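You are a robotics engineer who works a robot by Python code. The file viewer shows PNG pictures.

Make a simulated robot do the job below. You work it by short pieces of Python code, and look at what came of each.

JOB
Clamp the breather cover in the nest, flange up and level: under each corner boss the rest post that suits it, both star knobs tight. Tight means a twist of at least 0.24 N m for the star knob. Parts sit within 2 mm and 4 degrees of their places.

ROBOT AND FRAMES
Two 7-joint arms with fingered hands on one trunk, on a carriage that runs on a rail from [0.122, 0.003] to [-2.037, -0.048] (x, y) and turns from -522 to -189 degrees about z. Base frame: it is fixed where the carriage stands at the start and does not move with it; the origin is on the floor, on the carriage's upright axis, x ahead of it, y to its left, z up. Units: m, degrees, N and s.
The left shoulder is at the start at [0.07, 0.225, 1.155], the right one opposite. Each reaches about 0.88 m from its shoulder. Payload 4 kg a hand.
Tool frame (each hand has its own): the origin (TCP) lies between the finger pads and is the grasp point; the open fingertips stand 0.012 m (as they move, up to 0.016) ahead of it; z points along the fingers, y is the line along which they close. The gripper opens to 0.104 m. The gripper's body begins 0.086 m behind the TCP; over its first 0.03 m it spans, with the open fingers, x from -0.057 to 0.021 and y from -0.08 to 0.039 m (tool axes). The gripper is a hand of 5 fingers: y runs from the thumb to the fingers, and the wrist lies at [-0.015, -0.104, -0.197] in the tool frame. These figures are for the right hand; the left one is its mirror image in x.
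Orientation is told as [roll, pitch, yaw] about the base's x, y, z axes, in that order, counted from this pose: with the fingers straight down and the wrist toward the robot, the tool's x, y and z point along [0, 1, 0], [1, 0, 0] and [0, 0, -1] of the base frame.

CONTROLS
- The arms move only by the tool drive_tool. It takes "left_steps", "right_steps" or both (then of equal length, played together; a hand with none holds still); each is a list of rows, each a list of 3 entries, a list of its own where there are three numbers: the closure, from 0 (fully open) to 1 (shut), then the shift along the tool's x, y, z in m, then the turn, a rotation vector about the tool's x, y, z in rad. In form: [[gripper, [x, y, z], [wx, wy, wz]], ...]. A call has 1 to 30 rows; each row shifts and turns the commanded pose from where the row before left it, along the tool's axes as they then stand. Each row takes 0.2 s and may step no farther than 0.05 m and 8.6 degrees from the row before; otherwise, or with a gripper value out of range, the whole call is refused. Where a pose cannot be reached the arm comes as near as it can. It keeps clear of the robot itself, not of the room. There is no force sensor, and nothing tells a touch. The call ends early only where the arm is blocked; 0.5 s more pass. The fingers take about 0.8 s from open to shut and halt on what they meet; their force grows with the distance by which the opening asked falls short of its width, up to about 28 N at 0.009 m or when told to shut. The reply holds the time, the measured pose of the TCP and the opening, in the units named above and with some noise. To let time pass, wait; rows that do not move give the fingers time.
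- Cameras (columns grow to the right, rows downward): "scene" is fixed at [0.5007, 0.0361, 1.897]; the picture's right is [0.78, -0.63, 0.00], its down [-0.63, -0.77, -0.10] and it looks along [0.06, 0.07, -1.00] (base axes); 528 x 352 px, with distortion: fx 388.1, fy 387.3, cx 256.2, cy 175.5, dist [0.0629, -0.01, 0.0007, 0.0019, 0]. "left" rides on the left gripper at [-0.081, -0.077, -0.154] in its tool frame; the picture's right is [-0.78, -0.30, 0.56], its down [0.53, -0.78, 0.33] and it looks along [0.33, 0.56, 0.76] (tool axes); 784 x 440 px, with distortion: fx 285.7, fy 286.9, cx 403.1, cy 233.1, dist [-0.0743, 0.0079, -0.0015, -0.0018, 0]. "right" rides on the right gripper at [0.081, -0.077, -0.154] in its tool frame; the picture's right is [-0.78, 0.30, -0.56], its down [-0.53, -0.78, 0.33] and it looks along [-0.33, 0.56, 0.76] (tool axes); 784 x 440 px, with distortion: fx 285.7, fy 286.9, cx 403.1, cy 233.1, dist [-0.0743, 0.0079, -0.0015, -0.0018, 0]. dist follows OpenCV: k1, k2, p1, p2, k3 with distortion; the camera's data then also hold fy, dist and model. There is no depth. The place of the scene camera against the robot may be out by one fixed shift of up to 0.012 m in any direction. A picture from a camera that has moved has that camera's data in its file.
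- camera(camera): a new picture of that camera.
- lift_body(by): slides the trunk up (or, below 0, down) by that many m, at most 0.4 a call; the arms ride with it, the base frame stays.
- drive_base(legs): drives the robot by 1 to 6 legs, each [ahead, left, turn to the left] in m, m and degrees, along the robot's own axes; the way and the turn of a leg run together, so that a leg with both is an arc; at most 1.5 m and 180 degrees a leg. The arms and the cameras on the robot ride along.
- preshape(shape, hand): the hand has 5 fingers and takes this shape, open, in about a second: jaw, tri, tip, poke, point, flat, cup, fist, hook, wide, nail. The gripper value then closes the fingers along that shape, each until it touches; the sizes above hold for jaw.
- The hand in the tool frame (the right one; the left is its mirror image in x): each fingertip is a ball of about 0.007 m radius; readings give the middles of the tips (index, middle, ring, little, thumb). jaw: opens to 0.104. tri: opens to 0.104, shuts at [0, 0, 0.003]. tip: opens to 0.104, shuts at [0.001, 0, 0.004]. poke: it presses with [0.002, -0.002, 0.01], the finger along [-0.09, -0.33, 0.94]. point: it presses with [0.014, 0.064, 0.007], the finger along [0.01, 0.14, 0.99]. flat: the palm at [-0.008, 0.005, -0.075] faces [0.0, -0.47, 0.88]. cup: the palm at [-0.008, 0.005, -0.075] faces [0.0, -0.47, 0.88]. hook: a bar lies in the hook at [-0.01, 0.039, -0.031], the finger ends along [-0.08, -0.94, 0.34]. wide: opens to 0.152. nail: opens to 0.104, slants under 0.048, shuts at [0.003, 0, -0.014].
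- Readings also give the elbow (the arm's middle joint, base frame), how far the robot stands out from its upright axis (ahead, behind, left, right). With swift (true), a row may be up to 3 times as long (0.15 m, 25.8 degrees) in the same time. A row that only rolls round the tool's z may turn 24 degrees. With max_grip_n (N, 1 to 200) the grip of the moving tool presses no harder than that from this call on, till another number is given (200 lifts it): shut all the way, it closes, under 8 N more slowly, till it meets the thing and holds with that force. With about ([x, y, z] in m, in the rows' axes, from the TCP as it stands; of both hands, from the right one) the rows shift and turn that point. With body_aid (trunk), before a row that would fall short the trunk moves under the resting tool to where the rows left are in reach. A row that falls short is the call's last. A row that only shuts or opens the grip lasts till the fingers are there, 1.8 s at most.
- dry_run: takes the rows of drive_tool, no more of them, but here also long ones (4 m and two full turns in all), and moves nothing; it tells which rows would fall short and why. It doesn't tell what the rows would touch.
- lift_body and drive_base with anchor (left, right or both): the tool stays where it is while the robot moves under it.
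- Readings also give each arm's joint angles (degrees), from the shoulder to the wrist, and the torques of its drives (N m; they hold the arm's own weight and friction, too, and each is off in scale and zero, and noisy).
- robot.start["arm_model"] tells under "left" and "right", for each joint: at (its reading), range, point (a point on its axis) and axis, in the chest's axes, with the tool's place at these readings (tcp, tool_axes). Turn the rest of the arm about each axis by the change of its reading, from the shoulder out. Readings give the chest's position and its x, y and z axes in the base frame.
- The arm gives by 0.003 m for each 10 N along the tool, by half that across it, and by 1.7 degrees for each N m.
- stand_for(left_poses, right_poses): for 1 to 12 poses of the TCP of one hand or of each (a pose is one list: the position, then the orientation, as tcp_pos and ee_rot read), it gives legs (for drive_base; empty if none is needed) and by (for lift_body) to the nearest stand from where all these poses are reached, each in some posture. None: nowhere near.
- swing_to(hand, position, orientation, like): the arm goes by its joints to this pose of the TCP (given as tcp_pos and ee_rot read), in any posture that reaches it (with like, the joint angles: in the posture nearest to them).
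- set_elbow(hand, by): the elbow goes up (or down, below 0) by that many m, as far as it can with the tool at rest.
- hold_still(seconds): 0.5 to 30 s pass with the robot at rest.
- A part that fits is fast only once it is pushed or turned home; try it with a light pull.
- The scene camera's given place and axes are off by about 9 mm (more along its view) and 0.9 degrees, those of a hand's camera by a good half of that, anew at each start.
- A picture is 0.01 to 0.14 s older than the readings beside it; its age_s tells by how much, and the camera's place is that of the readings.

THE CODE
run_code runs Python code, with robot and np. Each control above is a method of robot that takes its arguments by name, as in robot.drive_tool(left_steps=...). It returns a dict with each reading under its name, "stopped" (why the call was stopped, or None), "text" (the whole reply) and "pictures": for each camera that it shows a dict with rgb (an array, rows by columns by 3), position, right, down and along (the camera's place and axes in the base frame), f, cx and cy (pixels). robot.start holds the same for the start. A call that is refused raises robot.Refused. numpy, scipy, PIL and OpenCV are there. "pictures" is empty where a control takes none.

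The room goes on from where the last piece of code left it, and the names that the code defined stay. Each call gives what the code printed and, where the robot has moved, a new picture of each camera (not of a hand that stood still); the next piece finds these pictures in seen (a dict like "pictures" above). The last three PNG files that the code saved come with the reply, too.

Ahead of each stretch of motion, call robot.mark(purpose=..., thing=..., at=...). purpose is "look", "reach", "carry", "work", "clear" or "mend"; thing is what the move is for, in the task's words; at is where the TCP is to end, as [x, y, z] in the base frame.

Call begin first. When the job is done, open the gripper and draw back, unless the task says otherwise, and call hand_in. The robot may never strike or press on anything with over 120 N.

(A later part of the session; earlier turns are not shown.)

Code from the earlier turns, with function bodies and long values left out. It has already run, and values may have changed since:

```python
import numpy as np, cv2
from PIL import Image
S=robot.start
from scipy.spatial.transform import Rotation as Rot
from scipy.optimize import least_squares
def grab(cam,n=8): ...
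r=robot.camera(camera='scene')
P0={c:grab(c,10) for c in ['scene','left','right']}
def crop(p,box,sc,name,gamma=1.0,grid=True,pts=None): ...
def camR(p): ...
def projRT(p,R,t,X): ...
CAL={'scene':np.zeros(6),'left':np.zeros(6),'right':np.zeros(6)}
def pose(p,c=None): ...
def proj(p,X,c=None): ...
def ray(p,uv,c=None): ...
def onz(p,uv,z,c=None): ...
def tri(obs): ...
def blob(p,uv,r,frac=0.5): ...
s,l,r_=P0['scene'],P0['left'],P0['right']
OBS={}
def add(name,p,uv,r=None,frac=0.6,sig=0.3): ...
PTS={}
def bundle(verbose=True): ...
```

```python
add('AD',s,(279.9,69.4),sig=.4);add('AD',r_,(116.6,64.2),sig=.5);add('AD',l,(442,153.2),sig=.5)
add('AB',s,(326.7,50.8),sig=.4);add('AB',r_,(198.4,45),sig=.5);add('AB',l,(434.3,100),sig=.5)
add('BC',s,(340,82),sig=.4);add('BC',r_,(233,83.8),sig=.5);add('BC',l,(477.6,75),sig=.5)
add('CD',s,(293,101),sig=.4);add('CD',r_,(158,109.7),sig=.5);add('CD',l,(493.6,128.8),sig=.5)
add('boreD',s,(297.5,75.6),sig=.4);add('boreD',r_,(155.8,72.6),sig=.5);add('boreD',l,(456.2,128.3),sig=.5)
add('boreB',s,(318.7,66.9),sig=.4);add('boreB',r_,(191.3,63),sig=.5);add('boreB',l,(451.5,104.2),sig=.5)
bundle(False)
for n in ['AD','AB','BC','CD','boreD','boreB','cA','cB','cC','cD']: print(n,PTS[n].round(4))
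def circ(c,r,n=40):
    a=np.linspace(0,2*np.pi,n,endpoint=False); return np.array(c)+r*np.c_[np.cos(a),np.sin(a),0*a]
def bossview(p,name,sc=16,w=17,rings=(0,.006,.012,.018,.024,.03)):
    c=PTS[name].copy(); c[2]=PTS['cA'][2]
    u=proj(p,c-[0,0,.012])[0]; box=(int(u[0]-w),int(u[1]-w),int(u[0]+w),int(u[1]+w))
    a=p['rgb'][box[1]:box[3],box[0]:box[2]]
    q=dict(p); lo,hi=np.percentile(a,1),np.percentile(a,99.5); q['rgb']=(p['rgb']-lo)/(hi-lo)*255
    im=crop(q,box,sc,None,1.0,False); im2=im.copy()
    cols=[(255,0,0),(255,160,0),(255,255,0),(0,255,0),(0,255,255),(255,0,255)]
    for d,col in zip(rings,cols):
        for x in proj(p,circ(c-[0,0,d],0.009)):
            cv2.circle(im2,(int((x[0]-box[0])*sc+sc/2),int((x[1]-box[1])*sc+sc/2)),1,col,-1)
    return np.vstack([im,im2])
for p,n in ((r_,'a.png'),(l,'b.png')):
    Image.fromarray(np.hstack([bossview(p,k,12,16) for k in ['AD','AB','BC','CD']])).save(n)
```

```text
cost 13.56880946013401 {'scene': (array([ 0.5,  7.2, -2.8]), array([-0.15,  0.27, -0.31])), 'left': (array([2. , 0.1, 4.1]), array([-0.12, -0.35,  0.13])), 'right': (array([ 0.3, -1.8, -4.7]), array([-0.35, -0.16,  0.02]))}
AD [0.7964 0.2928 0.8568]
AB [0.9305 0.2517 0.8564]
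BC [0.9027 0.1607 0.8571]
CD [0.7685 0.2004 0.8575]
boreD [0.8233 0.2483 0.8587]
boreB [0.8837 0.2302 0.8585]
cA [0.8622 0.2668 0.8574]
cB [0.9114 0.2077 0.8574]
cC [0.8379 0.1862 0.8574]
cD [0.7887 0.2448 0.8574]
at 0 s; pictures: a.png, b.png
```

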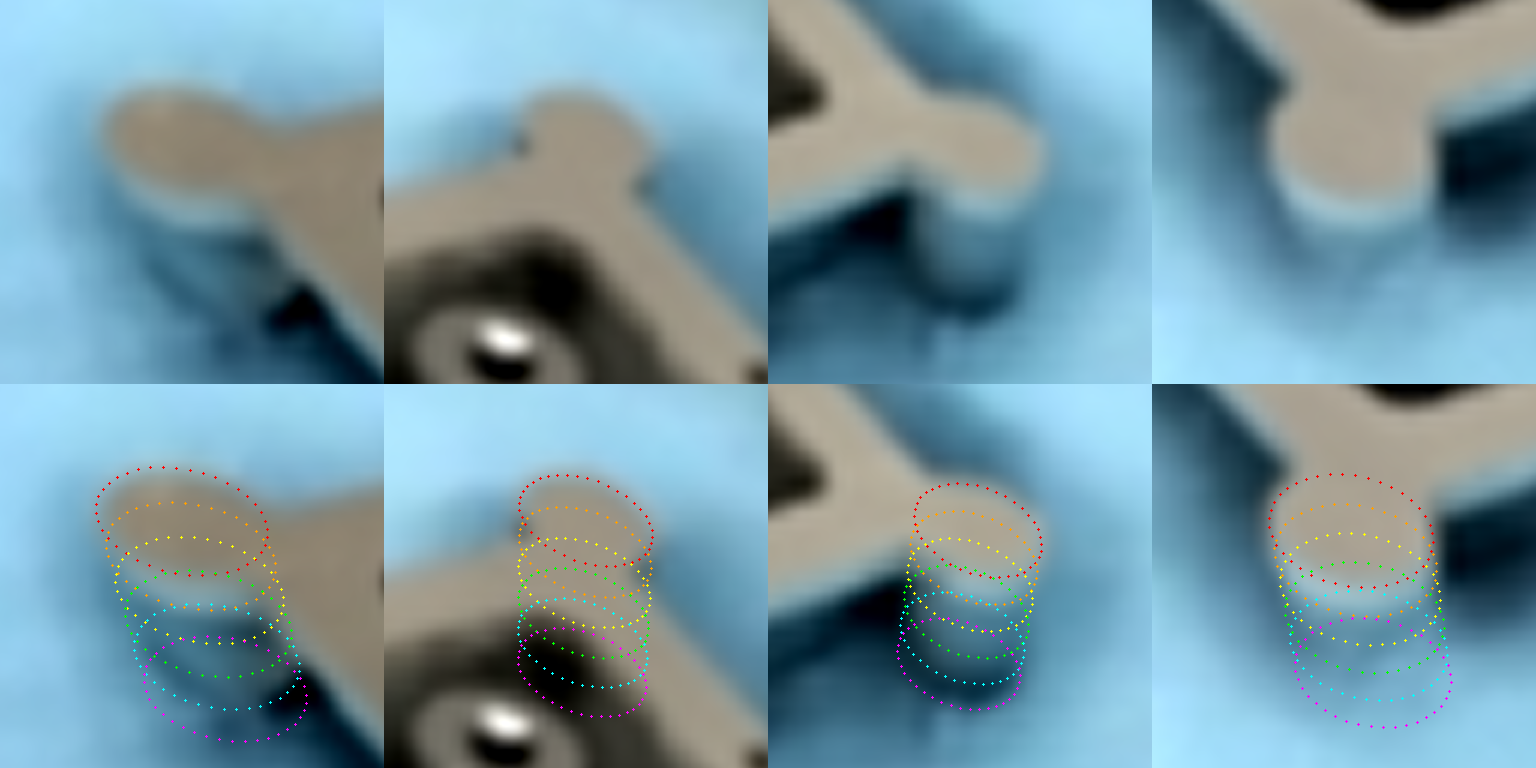

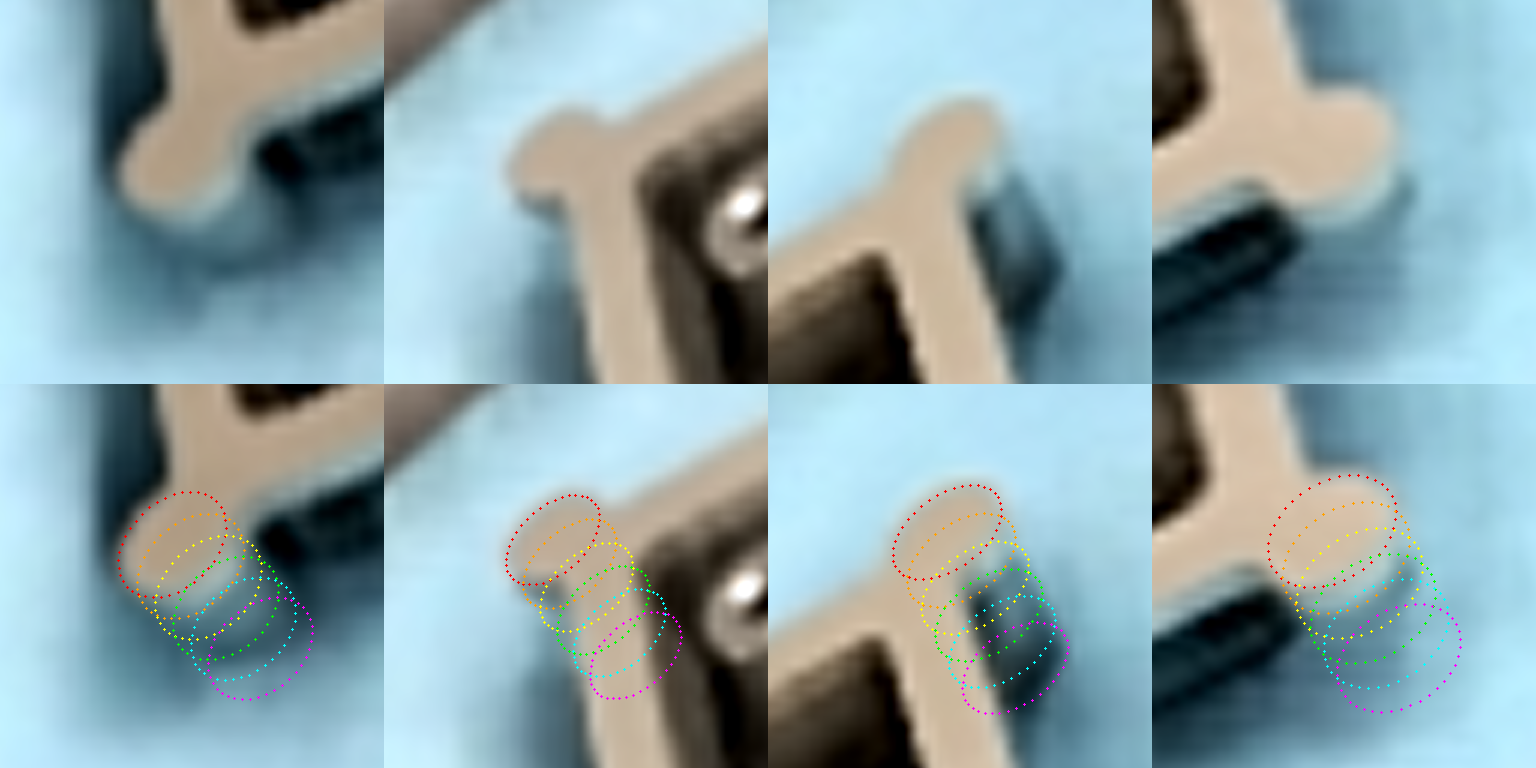

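```python
AM=S['arm_model']
def fk(h,q,full=False):
    m=AM[h]; R=np.eye(3); t=np.zeros(3); pts=[]
    for i in range(7):
        a=np.array(m['axis'][i]); a=a/np.linalg.norm(a); p=np.array(m['point'][i])
        pts.append(R@p+t)
        Ri=Rot.from_rotvec(a*np.radians(q[i]-m['at'][i])).as_matrix()
        t=t+R@(p-Ri@p); R=R@Ri
    T=np.array(m['tool_axes']).T
    if full: return R@np.array(m['tcp'])+t,R@T,np.array(pts)
    return R@np.array(m['tcp'])+t,R@T
R0=np.array([[0,1,0],[1,0,0],[0,0,-1.]]).T
def Rof(rpy): return Rot.from_euler('xyz',rpy,degrees=True).as_matrix()@R0
def rpyof(R): return Rot.from_matrix(R@R0.T).as_euler('xyz',degrees=True)
def ik(h,pos,R,q0,chest=np.array([0,0,1.155]),w=0.0005):
    rg=np.array(AM[h]['range']); q0=np.clip(np.array(q0,float),rg[:,0]+.6,rg[:,1]-.6)
    def f(q):
        p,Rq=fk(h,q)
        return np.r_[(p+chest-pos)*10,Rot.from_matrix(Rq@R.T).as_rotvec(),w*np.radians(q-q0)*10]
    o=least_squares(f,q0,bounds=(rg[:,0]+.5,rg[:,1]-.5))
    e=f(o.x); return o.x,np.linalg.norm(e[:3])/10,np.degrees(np.linalg.norm(e[3:6]))
for h in ['right','left']:
  for cx in (0,0.1):
    print(h,cx)
    for sgn in (1,-1):
        q=AM[h]['at']
        for yaw in range(0,200,20):
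            q,e,a=ik(h,np.array([0.619,-0.05,0.93]),Rof([0,0,sgn*yaw]),q,np.array([cx,0,1.155]))
            if e>0.002 or a>1: break
            print('  ',sgn*yaw,q.round(0),fk(h,q,True)[2][3].round(2))
```

```text
right 0
   0 [ 64.  21. -60.  96.  33. -92.  57.] [ 0.37 -0.33 -0.13]
   20 [ 63.  25. -58.  95.  44. -81.  37.] [ 0.36 -0.35 -0.13]
   40 [ 63.  26. -56.  92.  57. -74.  13.] [ 0.35 -0.36 -0.13]
   60 [ 64.  25. -53.  84.  71. -74. -13.] [ 0.36 -0.36 -0.13]
   80 [ 65.  22. -51.  74.  82. -80. -39.] [ 0.37 -0.34 -0.12]
   100 [ 69.  16. -51.  62.  89. -90. -62.] [ 0.38 -0.31 -0.11]
   120 [  74.   10.  -53.   47.   92. -101.  -84.] [ 0.4  -0.27 -0.08]
   140 [  80.    1.  -56.   28.   90. -111. -109.] [ 0.41 -0.21 -0.05]
   0 [ 64.  21. -60.  96.  33. -92.  57.] [ 0.37 -0.33 -0.13]
   -20 [  64.   15.  -61.   92.   26. -104.   74.] [ 0.37 -0.3  -0.14]
   -40 [  66.    9.  -62.   85.   23. -114.   89.] [ 0.38 -0.26 -0.13]
   -60 [  81.    8.  -82.   75.   47. -114.  118.] [ 0.41 -0.25 -0.05]
   -80 [  89.    2.  -93.   62.   65. -114.  135.] [ 0.41 -0.22 -0.01]
   -100 [  93.   -4. -103.   48.   82. -114.  148.] [ 0.41 -0.18  0.01]
   -120 [  95.  -13. -119.   29.  104. -114.  156.] [ 0.4  -0.13  0.02]
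right 0.1
   0 [  59.   25.  -61.  117.   32. -104.   68.] [ 0.35 -0.35 -0.15]
   20 [ 59.  30. -59. 117.  41. -90.  49.] [ 0.33 -0.38 -0.15]
   40 [ 59.  34. -57. 114.  54. -79.  27.] [ 0.32 -0.4  -0.14]
   60 [ 59.  34. -55. 109.  68. -75.   2.] [ 0.32 -0.4  -0.14]
   80 [ 59.  32. -53. 101.  81. -78. -23.] [ 0.33 -0.39 -0.14]
   100 [ 61.  28. -53.  92.  91. -86. -45.] [ 0.35 -0.37 -0.14]
   120 [ 64.  23. -54.  82.  97. -96. -65.] [ 0.36 -0.34 -0.13]
   140 [  68.   18.  -56.   74.  100. -107.  -83.] [ 0.38 -0.31 -0.11]
   160 [  73.   13.  -63.   67.  102. -114. -101.] [ 0.39 -0.29 -0.09]
   180 [  83.   11.  -82.   62.  112. -114. -122.] [ 0.41 -0.27 -0.04]
   0 [  59.   25.  -61.  117.   32. -104.   68.] [ 0.35 -0.35 -0.15]
   -20 [  65.   21.  -68.  113.   32. -114.   89.] [ 0.37 -0.33 -0.13]
   -40 [  82.   18.  -86.  106.   51. -114.  120.] [ 0.4  -0.31 -0.04]
   -60 [  91.   13.  -96.   98.   68. -114.  141.] [ 0.41 -0.28  0.  ]
   -80 [  95.    9. -101.   89.   82. -114.  158.] [ 0.41 -0.26  0.03]
   -100 [  99.    5. -107.   80.   97. -112.  171.] [ 0.41 -0.23  0.05]
   -120 [ 117.  -10. -142.   71.  138.  -92.  171.] [ 0.37 -0.15  0.14]
left 0
   0 [ 58.   0. -51.  84.  17. -98.  51.] [ 0.37  0.21 -0.17]
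   20 [  59.   -5.  -52.   79.    8. -107.   67.] [ 0.37  0.18 -0.16]
   40 [  64.   -9.  -55.   69.    9. -114.   85.] [ 0.37  0.15 -0.14]
   60 [  80.  -10.  -78.   56.   40. -114.  115.] [ 0.4   0.15 -0.05]
   80 [  86.  -18.  -87.   37.   57. -114.  129.] [ 0.39  0.1  -0.02]
   0 [ 58.   0. -51.  84.  17. -98.  51.] [ 0.37  0.21 -0.17]
   -20 [ 58.   5. -49.  86.  28. -88.  33.] [ 0.36  0.24 -0.17]
   -40 [ 58.   7. -47.  84.  41. -82.  12.] [ 0.37  0.25 -0.17]
   -60 [ 60.   7. -45.  77.  55. -80. -12.] [ 0.37  0.25 -0.16]
   -80 [ 63.   5. -43.  67.  66. -84. -36.] [ 0.38  0.24 -0.14]
   -100 [ 68.   0. -42.  53.  74. -91. -60.] [ 0.39  0.21 -0.12]
   -120 [  75.   -7.  -42.   33.   78. -100.  -85.] [ 0.4   0.17 -0.07]
left 0.1
   0 [  52.    3.  -55.  105.   15. -111.   60.] [ 0.35  0.23 -0.2 ]
   20 [  70.    5.  -74.  100.   33. -114.   95.] [ 0.39  0.24 -0.11]
   40 [  84.    2.  -88.   92.   53. -114.  122.] [ 0.41  0.21 -0.04]
   60 [  91.   -4.  -96.   82.   70. -114.  142.] [0.41 0.18 0.  ]
   80 [  95.   -9. -101.   71.   84. -114.  156.] [0.4  0.15 0.02]
   100 [  97.  -12. -106.   60.   98. -114.  169.] [0.4  0.13 0.03]
   0 [  52.    3.  -55.  105.   15. -111.   60.] [ 0.35  0.23 -0.2 ]
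   -20 [  52.    8.  -53.  108.   26. -100.   44.] [ 0.34  0.26 -0.2 ]
   -40 [ 52.  12. -51. 106.  38. -91.  25.] [ 0.34  0.28 -0.2 ]
   -60 [ 53.  13. -48. 102.  52. -86.   4.] [ 0.34  0.29 -0.19]
   -80 [ 55.  12. -47.  94.  66. -86. -19.] [ 0.35  0.28 -0.18]
   -100 [ 58.  10. -46.  85.  76. -92. -41.] [ 0.36  0.27 -0.17]
   -120 [  61.    5.  -47.   75.   83. -100.  -61.] [ 0.38  0.24 -0.15]
   -140 [  66.    1.  -49.   64.   87. -109.  -81.] [ 0.39  0.21 -0.13]
   -160 [  73.   -3.  -58.   53.   93. -114. -100.] [ 0.4   0.19 -0.09]
   -180 [  83.   -6.  -81.   45.  109. -114. -122.] [ 0.4   0.17 -0.04]
at 0 s; pictures: none, as the robot has not moved
```

```python
from scipy.spatial.transform import Slerp
from scipy.interpolate import PchipInterpolator
print(r.keys())
print('holder',onz(s,[(207,68),(180,35),(155,55),(194,77)],0.835).round(3),'sign',onz(s,[(258,39),(305,2),(224,0)],0.828).round(3))
CMD={h:dict(p=np.array(AM[h]['tcp'])+[0,0,1.1551],R=R0.copy(),g=0.0) for h in ['left','right']}
LAST=[S]; LOG=[]
def path(h,wps,n=None,vmax=0.04,wmax=7.0,start=None):
    """wps: list of (pos, R or None, grip or None); smooth path through them -> list of (p,R,g)"""
    c=start or CMD[h]; P=[c['p']];Rs=[c['R']];G=[c['g']]
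    for p,R,g in wps:
        P.append(np.array(p,float)); Rs.append(Rs[-1] if R is None else R); G.append(G[-1] if g is None else g)
    d=[max(np.linalg.norm(P[i+1]-P[i])/vmax,np.degrees(Rot.from_matrix(Rs[i].T@Rs[i+1]).magnitude())/wmax,1e-3) for i in range(len(wps))]
    u=np.r_[0,np.cumsum(d)]
    if n is None: n=max(2,int(np.ceil(u[-1]*1.3))+1)
    tt=np.arange(1,n+1)/n; a=0.25
    sfun=lambda t: np.where(t<a,t*t/(2*a),np.where(t<1-a,t-a/2,1-a-(1-t)**2/(2*a)))/(1-a)
    uu=np.clip(sfun(tt)*u[-1],0,u[-1])
    pp=PchipInterpolator(u,np.array(P))(uu)
    rv=np.array([Rot.from_matrix(R@Rs[0].T).as_rotvec() for R in Rs])
    rr=PchipInterpolator(u,rv)(uu); gg=np.interp(uu,u,G)
    return [(pp[i],Rot.from_rotvec(rr[i]).as_matrix()@Rs[0],float(np.clip(gg[i],0,1))) for i in range(n)]
def rows(h,seq):
    p,R=CMD[h]['p'],CMD[h]['R']; out=[]
    for p2,R2,g in seq:
        out.append([g,(R.T@(p2-p)).tolist(),Rot.from_matrix(R.T@R2).as_rotvec().tolist()]); p,R=p2,R2
    return out
def pad(L,Rr):
    n=max(len(L or []),len(Rr or []))
    f=lambda q: None if q is None else q+[q[-1]]*(n-len(q))
    return f(L),f(Rr)
def show(r,hs=('left','right')):
    for h in hs:
        print(h,'tcp',r[h+'_tcp_pos'],'cmd',CMD[h]['p'].round(4),'rot',r[h+'_ee_rot'],'cmd',rpyof(CMD[h]['R']).round(1),'gap',r[h+'_finger_gap'])
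        print('   tips',r[h+'_fingertips']); print('   q',r[h+'_joint angles'],'tau',r[h+'_joint torques'])
    print('stopped',r['stopped'],'clock',r['clock'],'chest',r['chest position'])
def go(left=None,right=None,dry=False,**kw):
    left,right=pad(left,right); a={}
    if left: a['left_steps']=rows('left',left)
    if right: a['right_steps']=rows('right',right)
    if dry:
        r=robot.dry_run(**a); print(r['text']); return r
    r=robot.drive_tool(**a,**kw); LAST[0]=r; LOG.append(r)
    for h,q in (('left',left),('right',right)):
        if q: CMD[h]=dict(p=q[-1][0].copy(),R=q[-1][1].copy(),g=q[-1][2])
    show(r,[h for h,q in (('left',left),('right',right)) if q])
    if r['stopped']: print(r['text'])
    return r
def shot(cam,n=5):
    p=grab(cam,n); p['cam']=cam; return p
Lq=path('left',[((0.657,0.355,0.935),R0,0.5)],n=11)
Rq=path('right',[((0.737,-0.1615,0.92),R0,0.5)],n=11)
go(Lq,Rq,dry=True);
```

```text
dict_keys(['stopped', 'text', 'taken', 'pictures'])
holder [[0.646 0.429 0.835]
 [0.645 0.551 0.835]
 [0.555 0.548 0.835]
 [0.601 0.431 0.835]] sign [[0.812 0.407 0.828]
 [0.985 0.408 0.828]
 [0.808 0.557 0.828]]
every row is in reach
left fingertips at the last pose, as now bent (base frame): [[0.715, 0.349, 0.932], [0.716, 0.366, 0.931], [0.717, 0.383, 0.935], [0.714, 0.398, 0.954], [0.598, 0.355, 0.933]]
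right fingertips at the last pose, as now bent (base frame): [[0.795, -0.155, 0.917], [0.796, -0.172, 0.916], [0.796, -0.189, 0.92], [0.794, -0.204, 0.939], [0.678, -0.161, 0.918]]
at 0 s; pictures: scene
```

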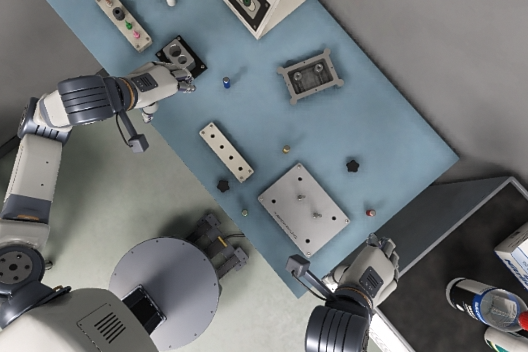

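```python
robot.mark(purpose='reach',thing='blue rest post',at=[0.659,0.3523,0.873])
Lq=path('left',[((0.657,0.3523,0.925),R0,0.5)],n=9)
r=go(left=Lq)
L1=shot('left',8); print(L1['position'],L1['right'],L1['down'],L1['along'])
crop(L1,(0,0,784,440),2,'a.png',0.9,pts=proj(L1,np.array(list(PTS.values()))))
```

```text
left tcp [0.656, 0.3517, 0.9217] cmd [0.657  0.3523 0.925 ] rot [-0.1, 0.1, 0.0] cmd [0. 0. 0.] gap 0.0503
   tips [[-0.0056, 0.0323, 0.0038], [0.0105, 0.0327, 0.0042], [0.027, 0.0341, 0.0005], [0.0421, 0.0361, -0.0119], [0.0003, -0.0323, 0.0036]]
   q [47.4, 43.4, -27.7, 87.5, 44.0, -79.4, 18.2] tau [15.17, 6.11, 5.72, 5.11, -0.3, 0.82, 0.01]
stopped None clock 2.3 chest [-0.0012, 0.0002, 1.156]
[0.5803 0.2727 1.0764] [-0.297  -0.7761 -0.5564] [-0.7774  0.5348 -0.331 ] [ 0.5544  0.3343 -0.7621]
at 2 s; pictures: scene, left, a.png
```

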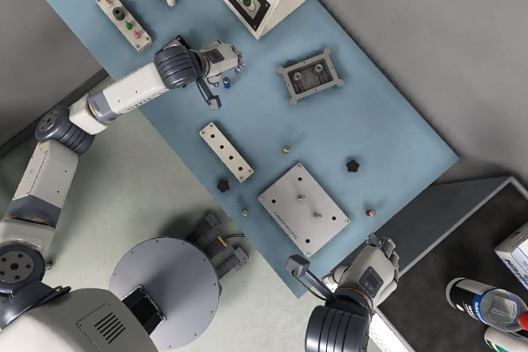

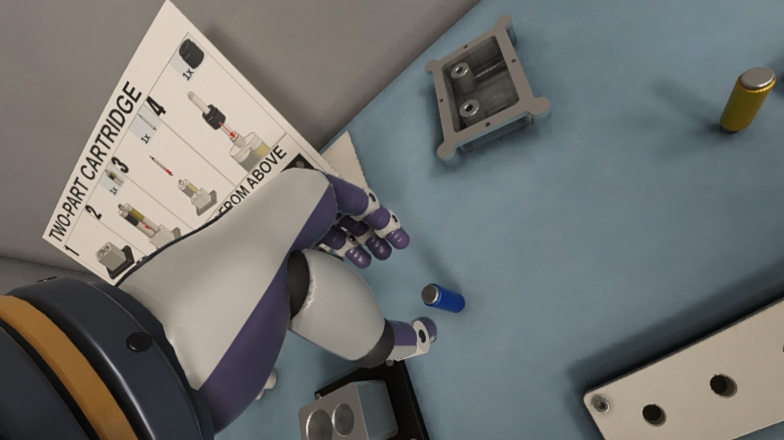

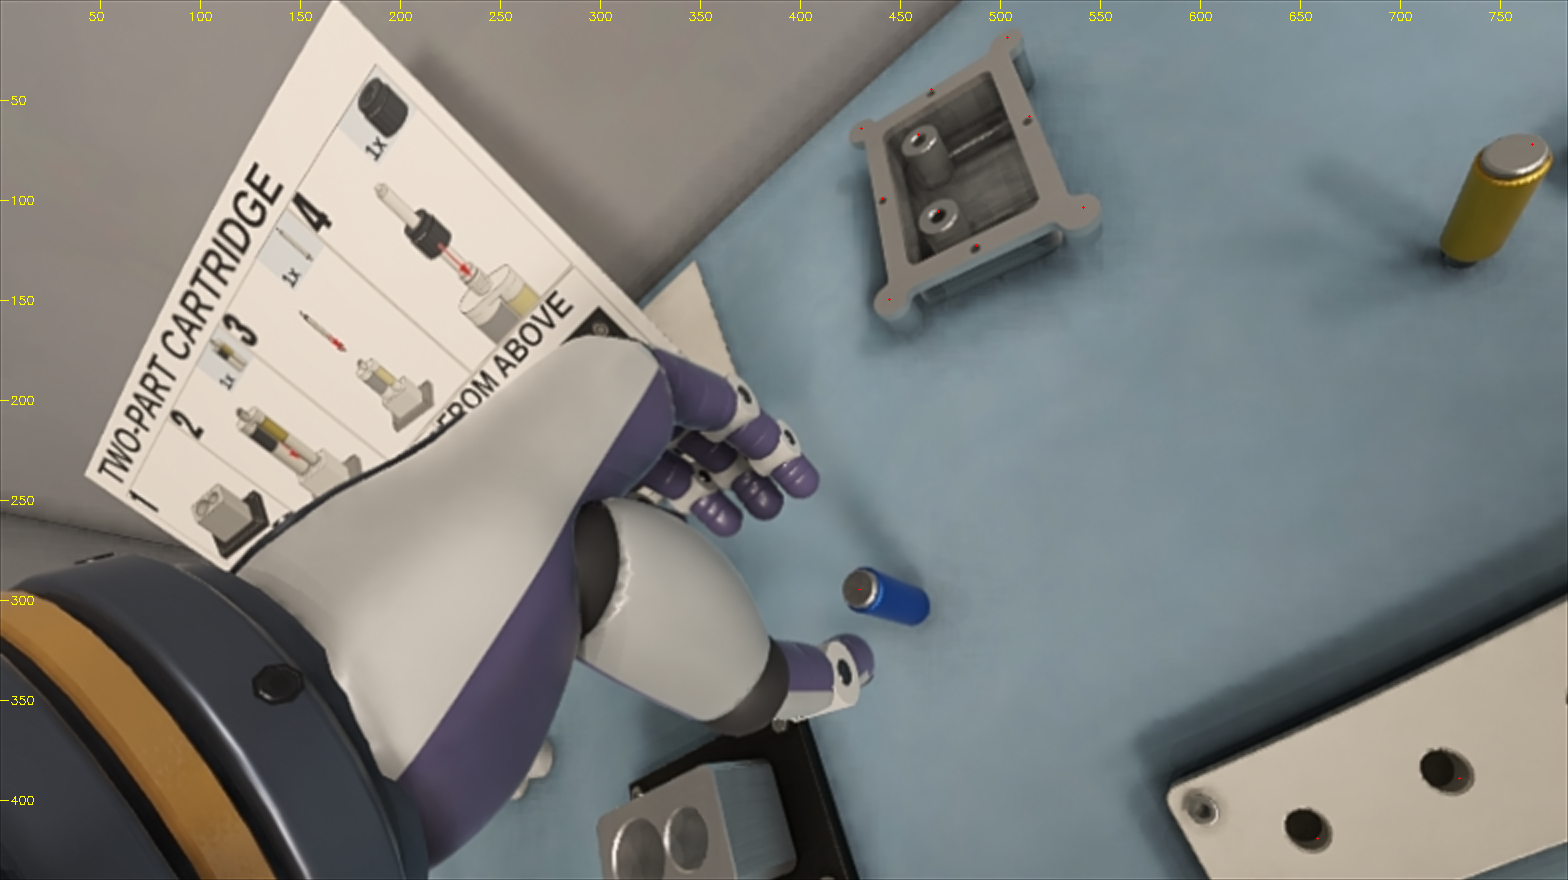

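```python
crop(L1,(415,5,565,175),7,'a.png',0.8)
crop(L1,(385,215,485,355),8,'b.png',0.8)
crop(L1,(700,55,784,145),10,'c.png',0.8)
```

```text
at 2 s; pictures: a.png, b.png, c.png
```

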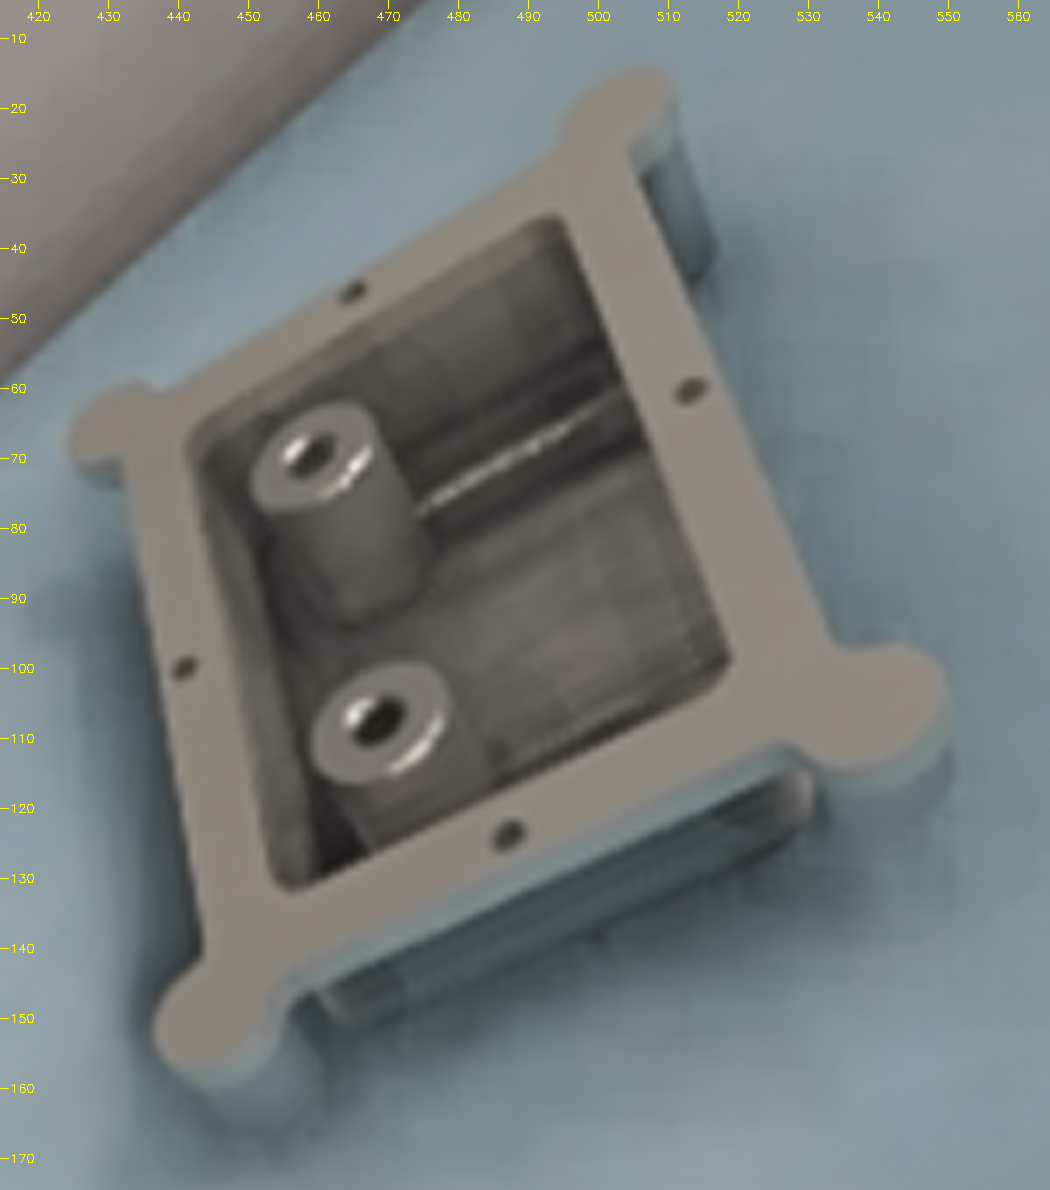

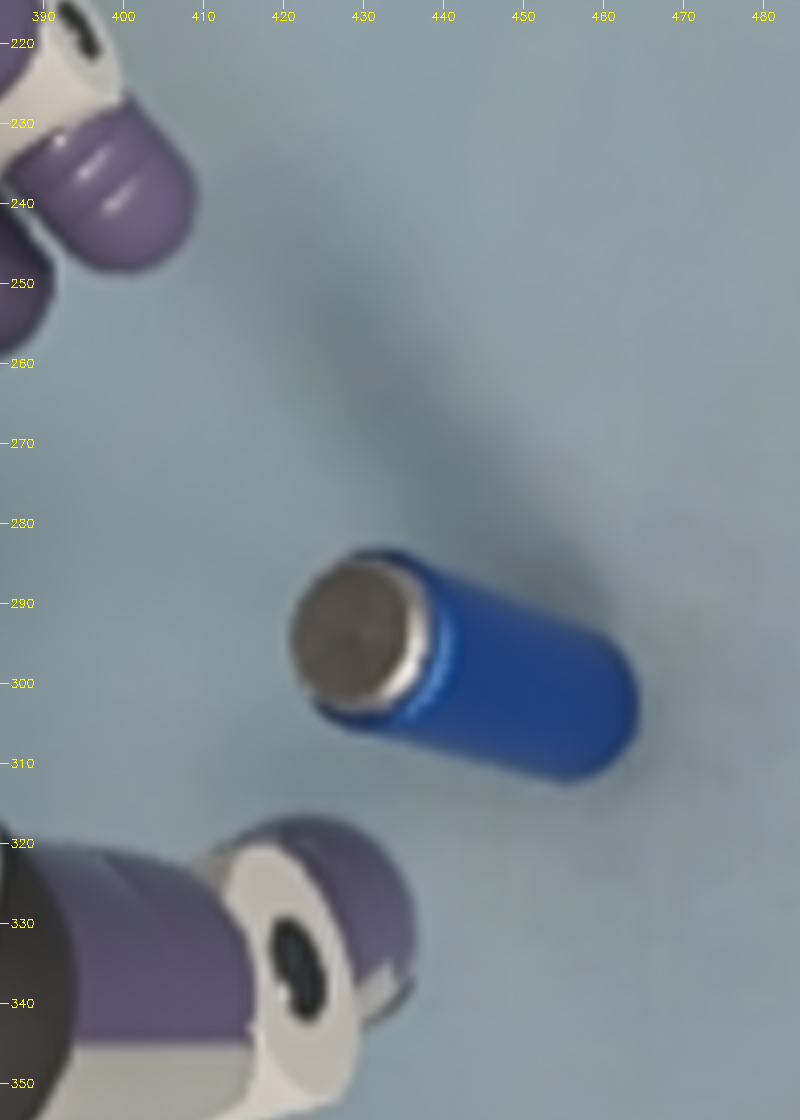

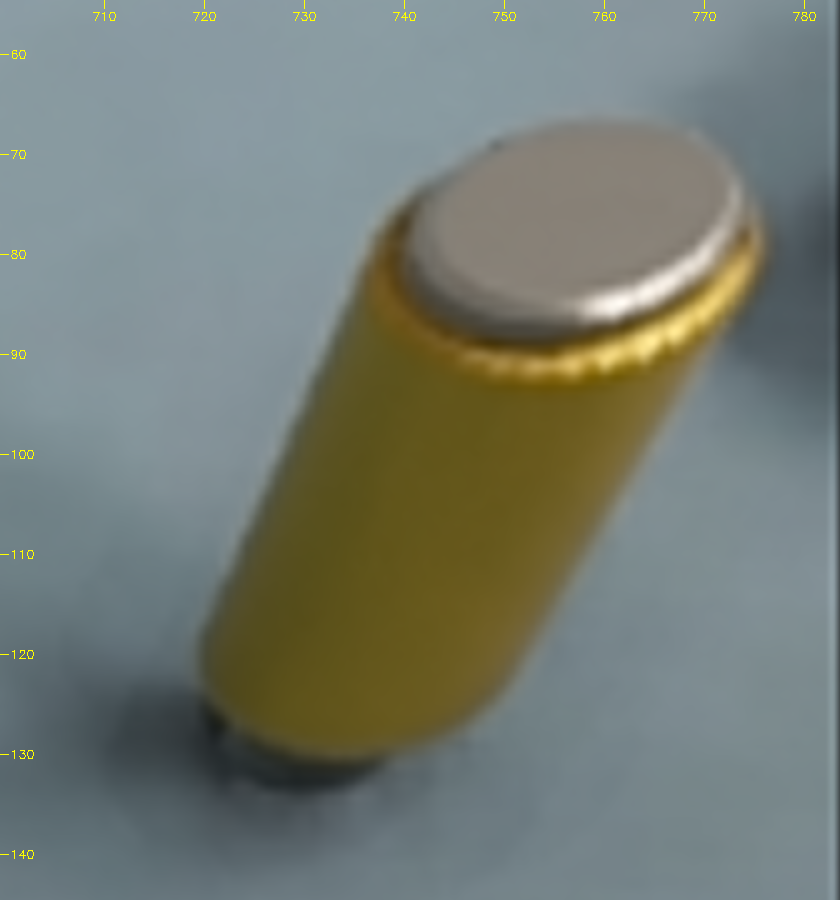

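```python
add('cA',L1,(440.8,100),3.5);add('cB',L1,(464.8,46.2),3.5);add('cC',L1,(513.2,60.3),3.5);add('cD',L1,(487.2,123.8),4)
add('bT',L1,(428.5,294),sig=.4);add('yT',L1,(757.7,76),sig=.5)
crop(L1,(570,330,784,440),6,'a.png',0.8)
add('r1',L1,(654,415),sig=1.0);add('r2',L1,(723.3,385.3),sig=1.0)
SHOTS={}
def pose(p,c=None,d=None):
    if c is None: c=CAL[p['cam']]
    if d is None: d=p.get('d',np.zeros(6))
    R=camR(p); return Rot.from_rotvec(d[3:]).as_matrix()@R@Rot.from_rotvec(c[3:]).as_matrix(), p['position']+R@c[:3]+d[:3]
EXTRA=[]
SP,SR=0.0004,0.0008
def bundle(verbose=True,only=None):
    names=[n for n in OBS if len(OBS[n])>=2]
    X0=np.array([PTS[n] if n in PTS else tri([(p,uv) for p,uv,_ in OBS[n]]) for n in names])
    cams=['scene','left','right']; shots={}
    for i,n in enumerate(names):
        for p,uv,sg in OBS[n]:
            e=shots.setdefault(id(p),[p,[],[],[]]); e[1].append(i); e[2].append(uv); e[3].append(sg)
    sh=[(p,np.array(a),np.array(b),np.array(c),camR(p)) for p,a,b,c in shots.values()]; ns=len(sh)
    def f(x):
        C={c:x[6*i:6*i+6] for i,c in enumerate(cams)}; Dd=x[18:18+6*ns].reshape(-1,6)
        X=x[18+6*ns:].reshape(-1,3); res=[]
        for (p,ii,uv,sg,R),d in zip(sh,Dd):
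            c=C[p['cam']]
            Rr=Rot.from_rotvec(d[3:]).as_matrix()@R@Rot.from_rotvec(c[3:]).as_matrix(); t=p['position']+R@c[:3]+d[:3]
            res.append(((projRT(p,Rr,t,X[ii])-uv)/sg[:,None]).ravel())
            res.append(d/np.r_[[SP]*3,[SR]*3]*(100 if p['cam']=='scene' else 1))
        res.append(C['scene']/np.r_[.008,.008,.01,[.009]*3])
        for c in cams[1:]: res.append(C[c]/np.r_[.003,.003,.004,[.005]*3])
        D=dict(zip(names,X))
        for grp in (['hFL','hNL','hFR','hNR'],['r1','r2','r3','r4'],['cA','cB','cC','cD']):
            z=np.array([D[g][2] for g in grp]); res.append((z-z.mean())/0.0002)
        res.append([(D['k1'][2]-D['k2'][2])/0.0005])
        for e in EXTRA: res.append(np.atleast_1d(e(D,C)))
        return np.concatenate(res)
    x0=np.r_[np.concatenate([CAL[c] for c in cams]),np.concatenate([p.get('d',np.zeros(6)) for p,*_ in sh]),X0.ravel()]
    o=least_squares(f,x0,x_scale=0.001,loss='soft_l1',f_scale=2,max_nfev=30)
    for i,c in enumerate(cams): CAL[c]=o.x[6*i:6*i+6].copy()
    for (p,*_),d in zip(sh,o.x[18:18+6*ns].reshape(-1,6)): p['d']=d.copy()
    for n,X in zip(names,o.x[18+6*ns:].reshape(-1,3)):
        PTS[n]=X
        if verbose and (only is None or n in only): print(n,X.round(4),[np.round(proj(p,X)[0]-uv,1).tolist() for p,uv,_ in OBS[n]])
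    print('cost',round(o.cost,1),{c:(np.round(CAL[c][:3]*1000,1).tolist(),np.round(np.degrees(CAL[c][3:]),2).tolist()) for c in cams})
    if verbose: print([(p['cam'][0],(p['d'][:3]*1000).round(1).tolist(),np.degrees(p['d'][3:]).round(2).tolist()) for p,*_ in sh[-4:]])
def proj(p,X,c=None):
    R,t=pose(p,c); return projRT(p,R,t,X)
bundle()
Image.fromarray(np.hstack([bossview(L1,k,9,22) for k in ['AD','AB','CD']])).save('b.png')
```

```text
hFL [0.653  0.0222 0.8334] [[0.1, 0.0], [-0.1, -0.1], [0.1, -0.0]]
hNL [0.5573 0.0196 0.8334] [[0.1, 0.1], [-0.1, 0.0], [-0.0, -0.0]]
hFR [ 0.6566 -0.1193  0.8334] [[-0.0, 0.1], [0.1, -0.0], [-0.1, 0.2]]
hNR [ 0.5612 -0.1217  0.8334] [[-0.1, 0.0], [0.0, -0.0]]
r1 [0.5387 0.2686 0.8349] [[0.0, -0.1], [0.0, 0.0], [0.0, -0.1]]
r2 [0.5398 0.2286 0.8349] [[0.1, -0.1], [0.1, 0.0], [-0.2, 0.1]]
r3 [0.5409 0.1882 0.8348] [[0.0, 0.1], [0.1, -0.0], [-0.1, -0.1]]
r4 [0.5421 0.148  0.8349] [[0.0, -0.1], [0.1, 0.1], [0.1, -0.1]]
cA [0.8681 0.2692 0.8494] [[0.2, -0.1], [-0.1, -0.1], [0.5, -0.1], [-0.1, 0.1]]
cB [0.9181 0.2097 0.8494] [[0.0, -0.0], [-0.0, -0.1], [0.0, 0.1], [0.0, -0.1]]
cC [0.8435 0.1878 0.8494] [[0.1, -0.1], [-0.1, -0.0], [0.1, 0.1], [-0.0, -0.1]]
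cD [0.7936 0.2471 0.8494] [[0.1, 0.1], [0.1, -0.0], [0.0, 0.1], [-0.0, 0.0]]
yT [0.6732 0.1095 0.8694] [[-0.0, 0.2], [0.2, 0.2], [-0.8, 0.0], [0.1, 0.0]]
gT [0.4762 0.0447 0.8856] [[-0.0, -0.0], [-0.0, 0.2], [-0.1, -0.2]]
rT [ 0.7423 -0.1679  0.8615] [[-0.2, -0.3], [0.2, 0.1]]
bT [0.6611 0.3586 0.8781] [[-0.2, 0.2], [-0.5, 0.1], [0.1, -0.1]]
k1 [ 0.7869 -0.0407  0.8422] [[-0.0, -0.2], [0.2, 0.2], [0.1, 0.1]]
k2 [0.4745 0.1392 0.8422] [[0.1, 0.4], [-0.5, 0.9], [-0.6, -0.6]]
sL [ 0.6203 -0.0178  0.9109] [[-0.3, -0.2], [0.2, -0.1], [0.1, 0.1]]
sR [ 0.6219 -0.0812  0.9108] [[-0.2, 0.2], [0.1, -0.1], [-0.0, 0.0]]
AD [0.8014 0.2959 0.8488] [[-0.4, -0.1], [0.2, -0.0], [0.1, -0.1]]
AB [0.9376 0.2543 0.8482] [[0.0, 0.1], [-0.0, 0.3], [-0.5, -0.1]]
BC [0.9093 0.1619 0.849 ] [[-0.0, 0.1], [0.0, 0.0], [-0.1, -0.0]]
CD [0.773  0.2021 0.8496] [[-0.2, 0.1], [0.2, -0.0], [-0.1, -0.0]]
boreD [0.8286 0.2507 0.8507] [[-0.1, -0.2], [-0.1, 0.4], [-0.2, -0.3]]
boreB [0.8901 0.2324 0.8504] [[-0.1, 0.0], [-0.0, 0.4], [-0.4, -0.2]]
cost 15.3 {'scene': ([0.7, 7.2, -9.8], [-0.13, 0.32, -0.35]), 'left': ([1.4, 1.3, 5.7], [-0.22, -0.34, 0.13]), 'right': ([1.3, -1.4, -3.3], [-0.37, -0.09, -0.04])}
[('s', [-0.0, -0.0, 0.0], [-0.0, -0.0, 0.0]), ('r', [0.0, 0.0, 0.0], [-0.0, 0.01, -0.0]), ('l', [-0.0, 0.1, -0.2], [0.02, 0.01, 0.01]), ('l', [0.0, -0.1, 0.1], [-0.01, -0.01, -0.0])]
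at 2 s; pictures: a.png, b.png
```

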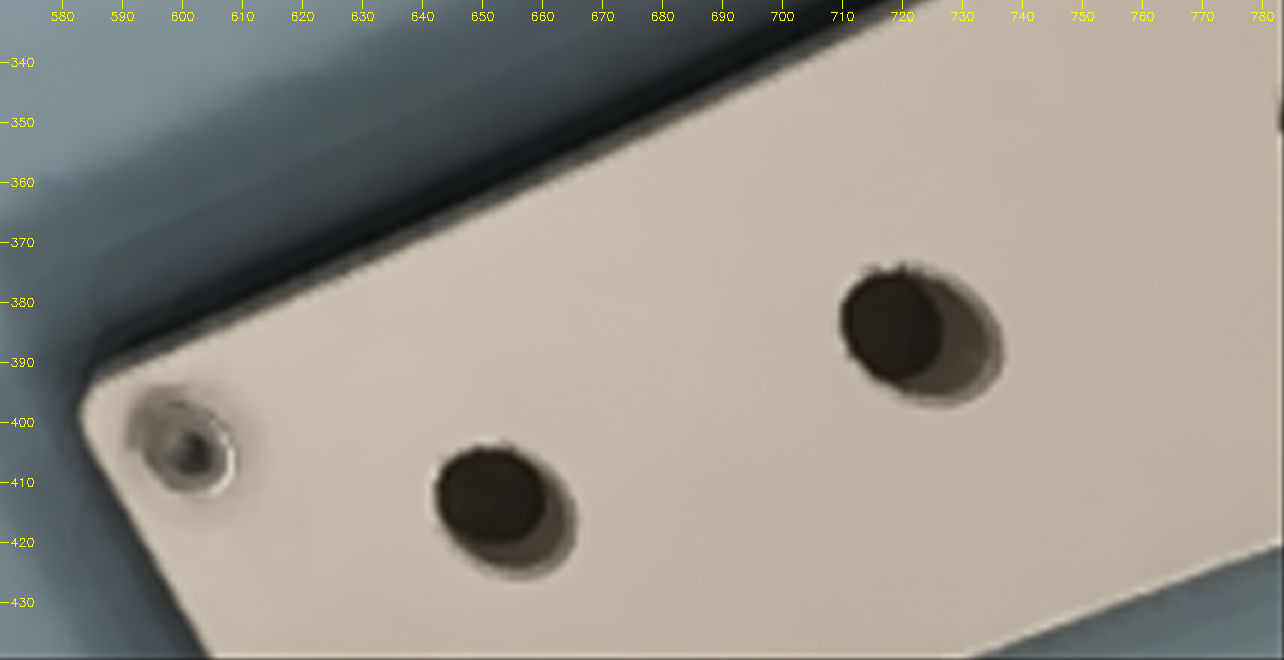

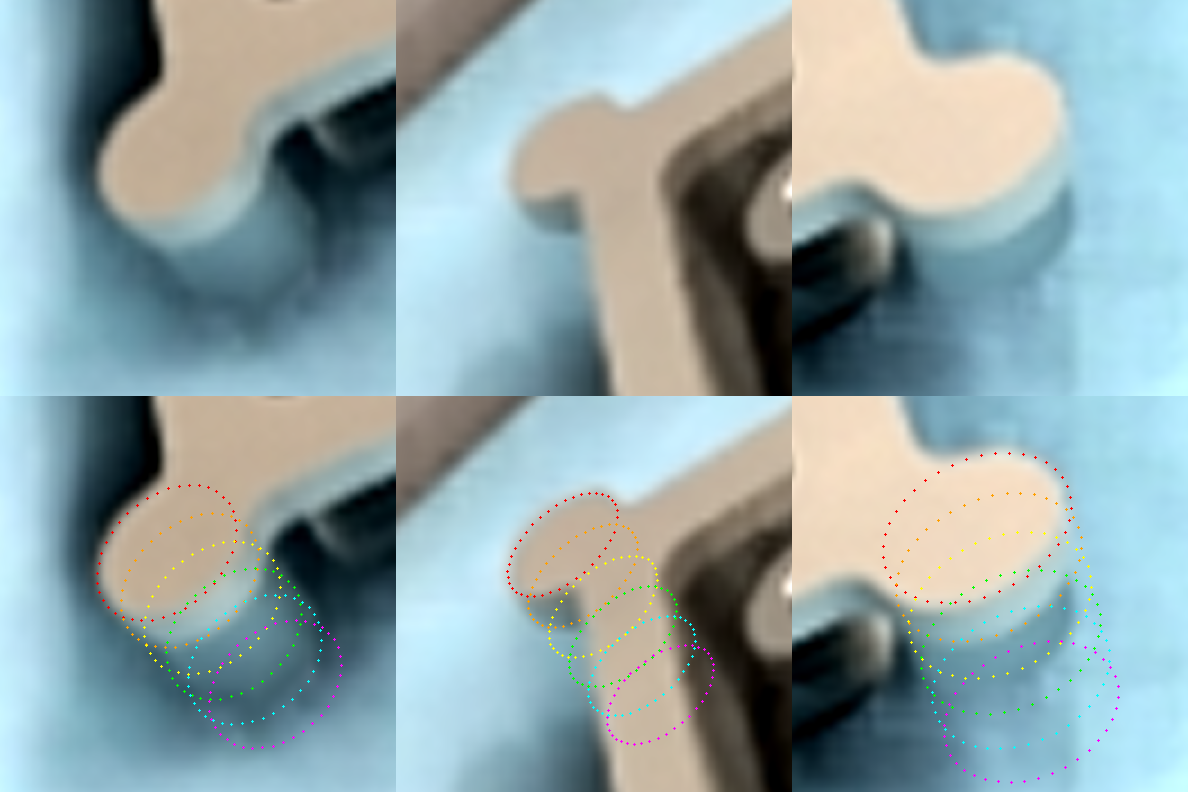

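```python
# nominal camera in tool frame from the pictures so far
for p,rr,h in ((P0['left'],S,'left'),(L1,LAST[0],'left'),(P0['right'],S,'right')):
    Rt=Rof(rr[h+'_ee_rot']); print(h,(Rt.T@(p['position']-rr[h+'_tcp_pos'])).round(4),(Rt.T@camR(p)).round(4).tolist())
print(fk('left',LAST[0]['left_joint angles'])[0]+[0,0,1.1551])
def balls(p,rr,h):
    Rt=Rof(rr[h+'_ee_rot']); out=[]
    R,t=pose(p)
    for f in rr[h+'_fingertips']:
        X=np.array(rr[h+'_tcp_pos'])+Rt@np.array(f); d=(X-t)/np.linalg.norm(X-t)
        u=np.cross(d,[0,0,1]);u/=np.linalg.norm(u);v=np.cross(d,u); a=np.linspace(0,6.28,30)
        out.append(proj(p,X+0.007*(np.outer(np.cos(a),u)+np.outer(np.sin(a),v))))
    return np.vstack(out)
b=PTS['bT']
pts=np.vstack([balls(L1,LAST[0],'left'),proj(L1,circ(b,0.0065)),proj(L1,circ(b-[0,0,.003],0.008)),proj(L1,circ(b-[0,0,.048],0.008))])
crop(L1,(335,215,485,355),7,'a.png',0.8,pts=pts)
b=PTS['yT']
pts=np.vstack([proj(L1,circ(b,0.0065)),proj(L1,circ(b-[0,0,.003],0.008)),proj(L1,circ(b-[0,0,.040],0.008)),proj(L1,circ(b-[0,0,.050],0.005))])
crop(L1,(700,55,784,145),10,'b.png',0.8,pts=pts)
```

```text
left [-0.0816 -0.0764 -0.1549] [[-0.7753, 0.535, 0.3357], [-0.2963, -0.7774, 0.5548], [0.5578, 0.3306, 0.7613]]
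left [-0.0793 -0.076  -0.1544] [[-0.7751, 0.5354, 0.3356], [-0.296, -0.7769, 0.5558], [0.5583, 0.3314, 0.7606]]
right [ 0.0811 -0.077  -0.1534] [[-0.7759, -0.5342, -0.3357], [0.2953, -0.7777, 0.555], [-0.5575, 0.3315, 0.7611]]
[0.65682934 0.35254981 0.92144941]
at 2 s; pictures: a.png, b.png
```

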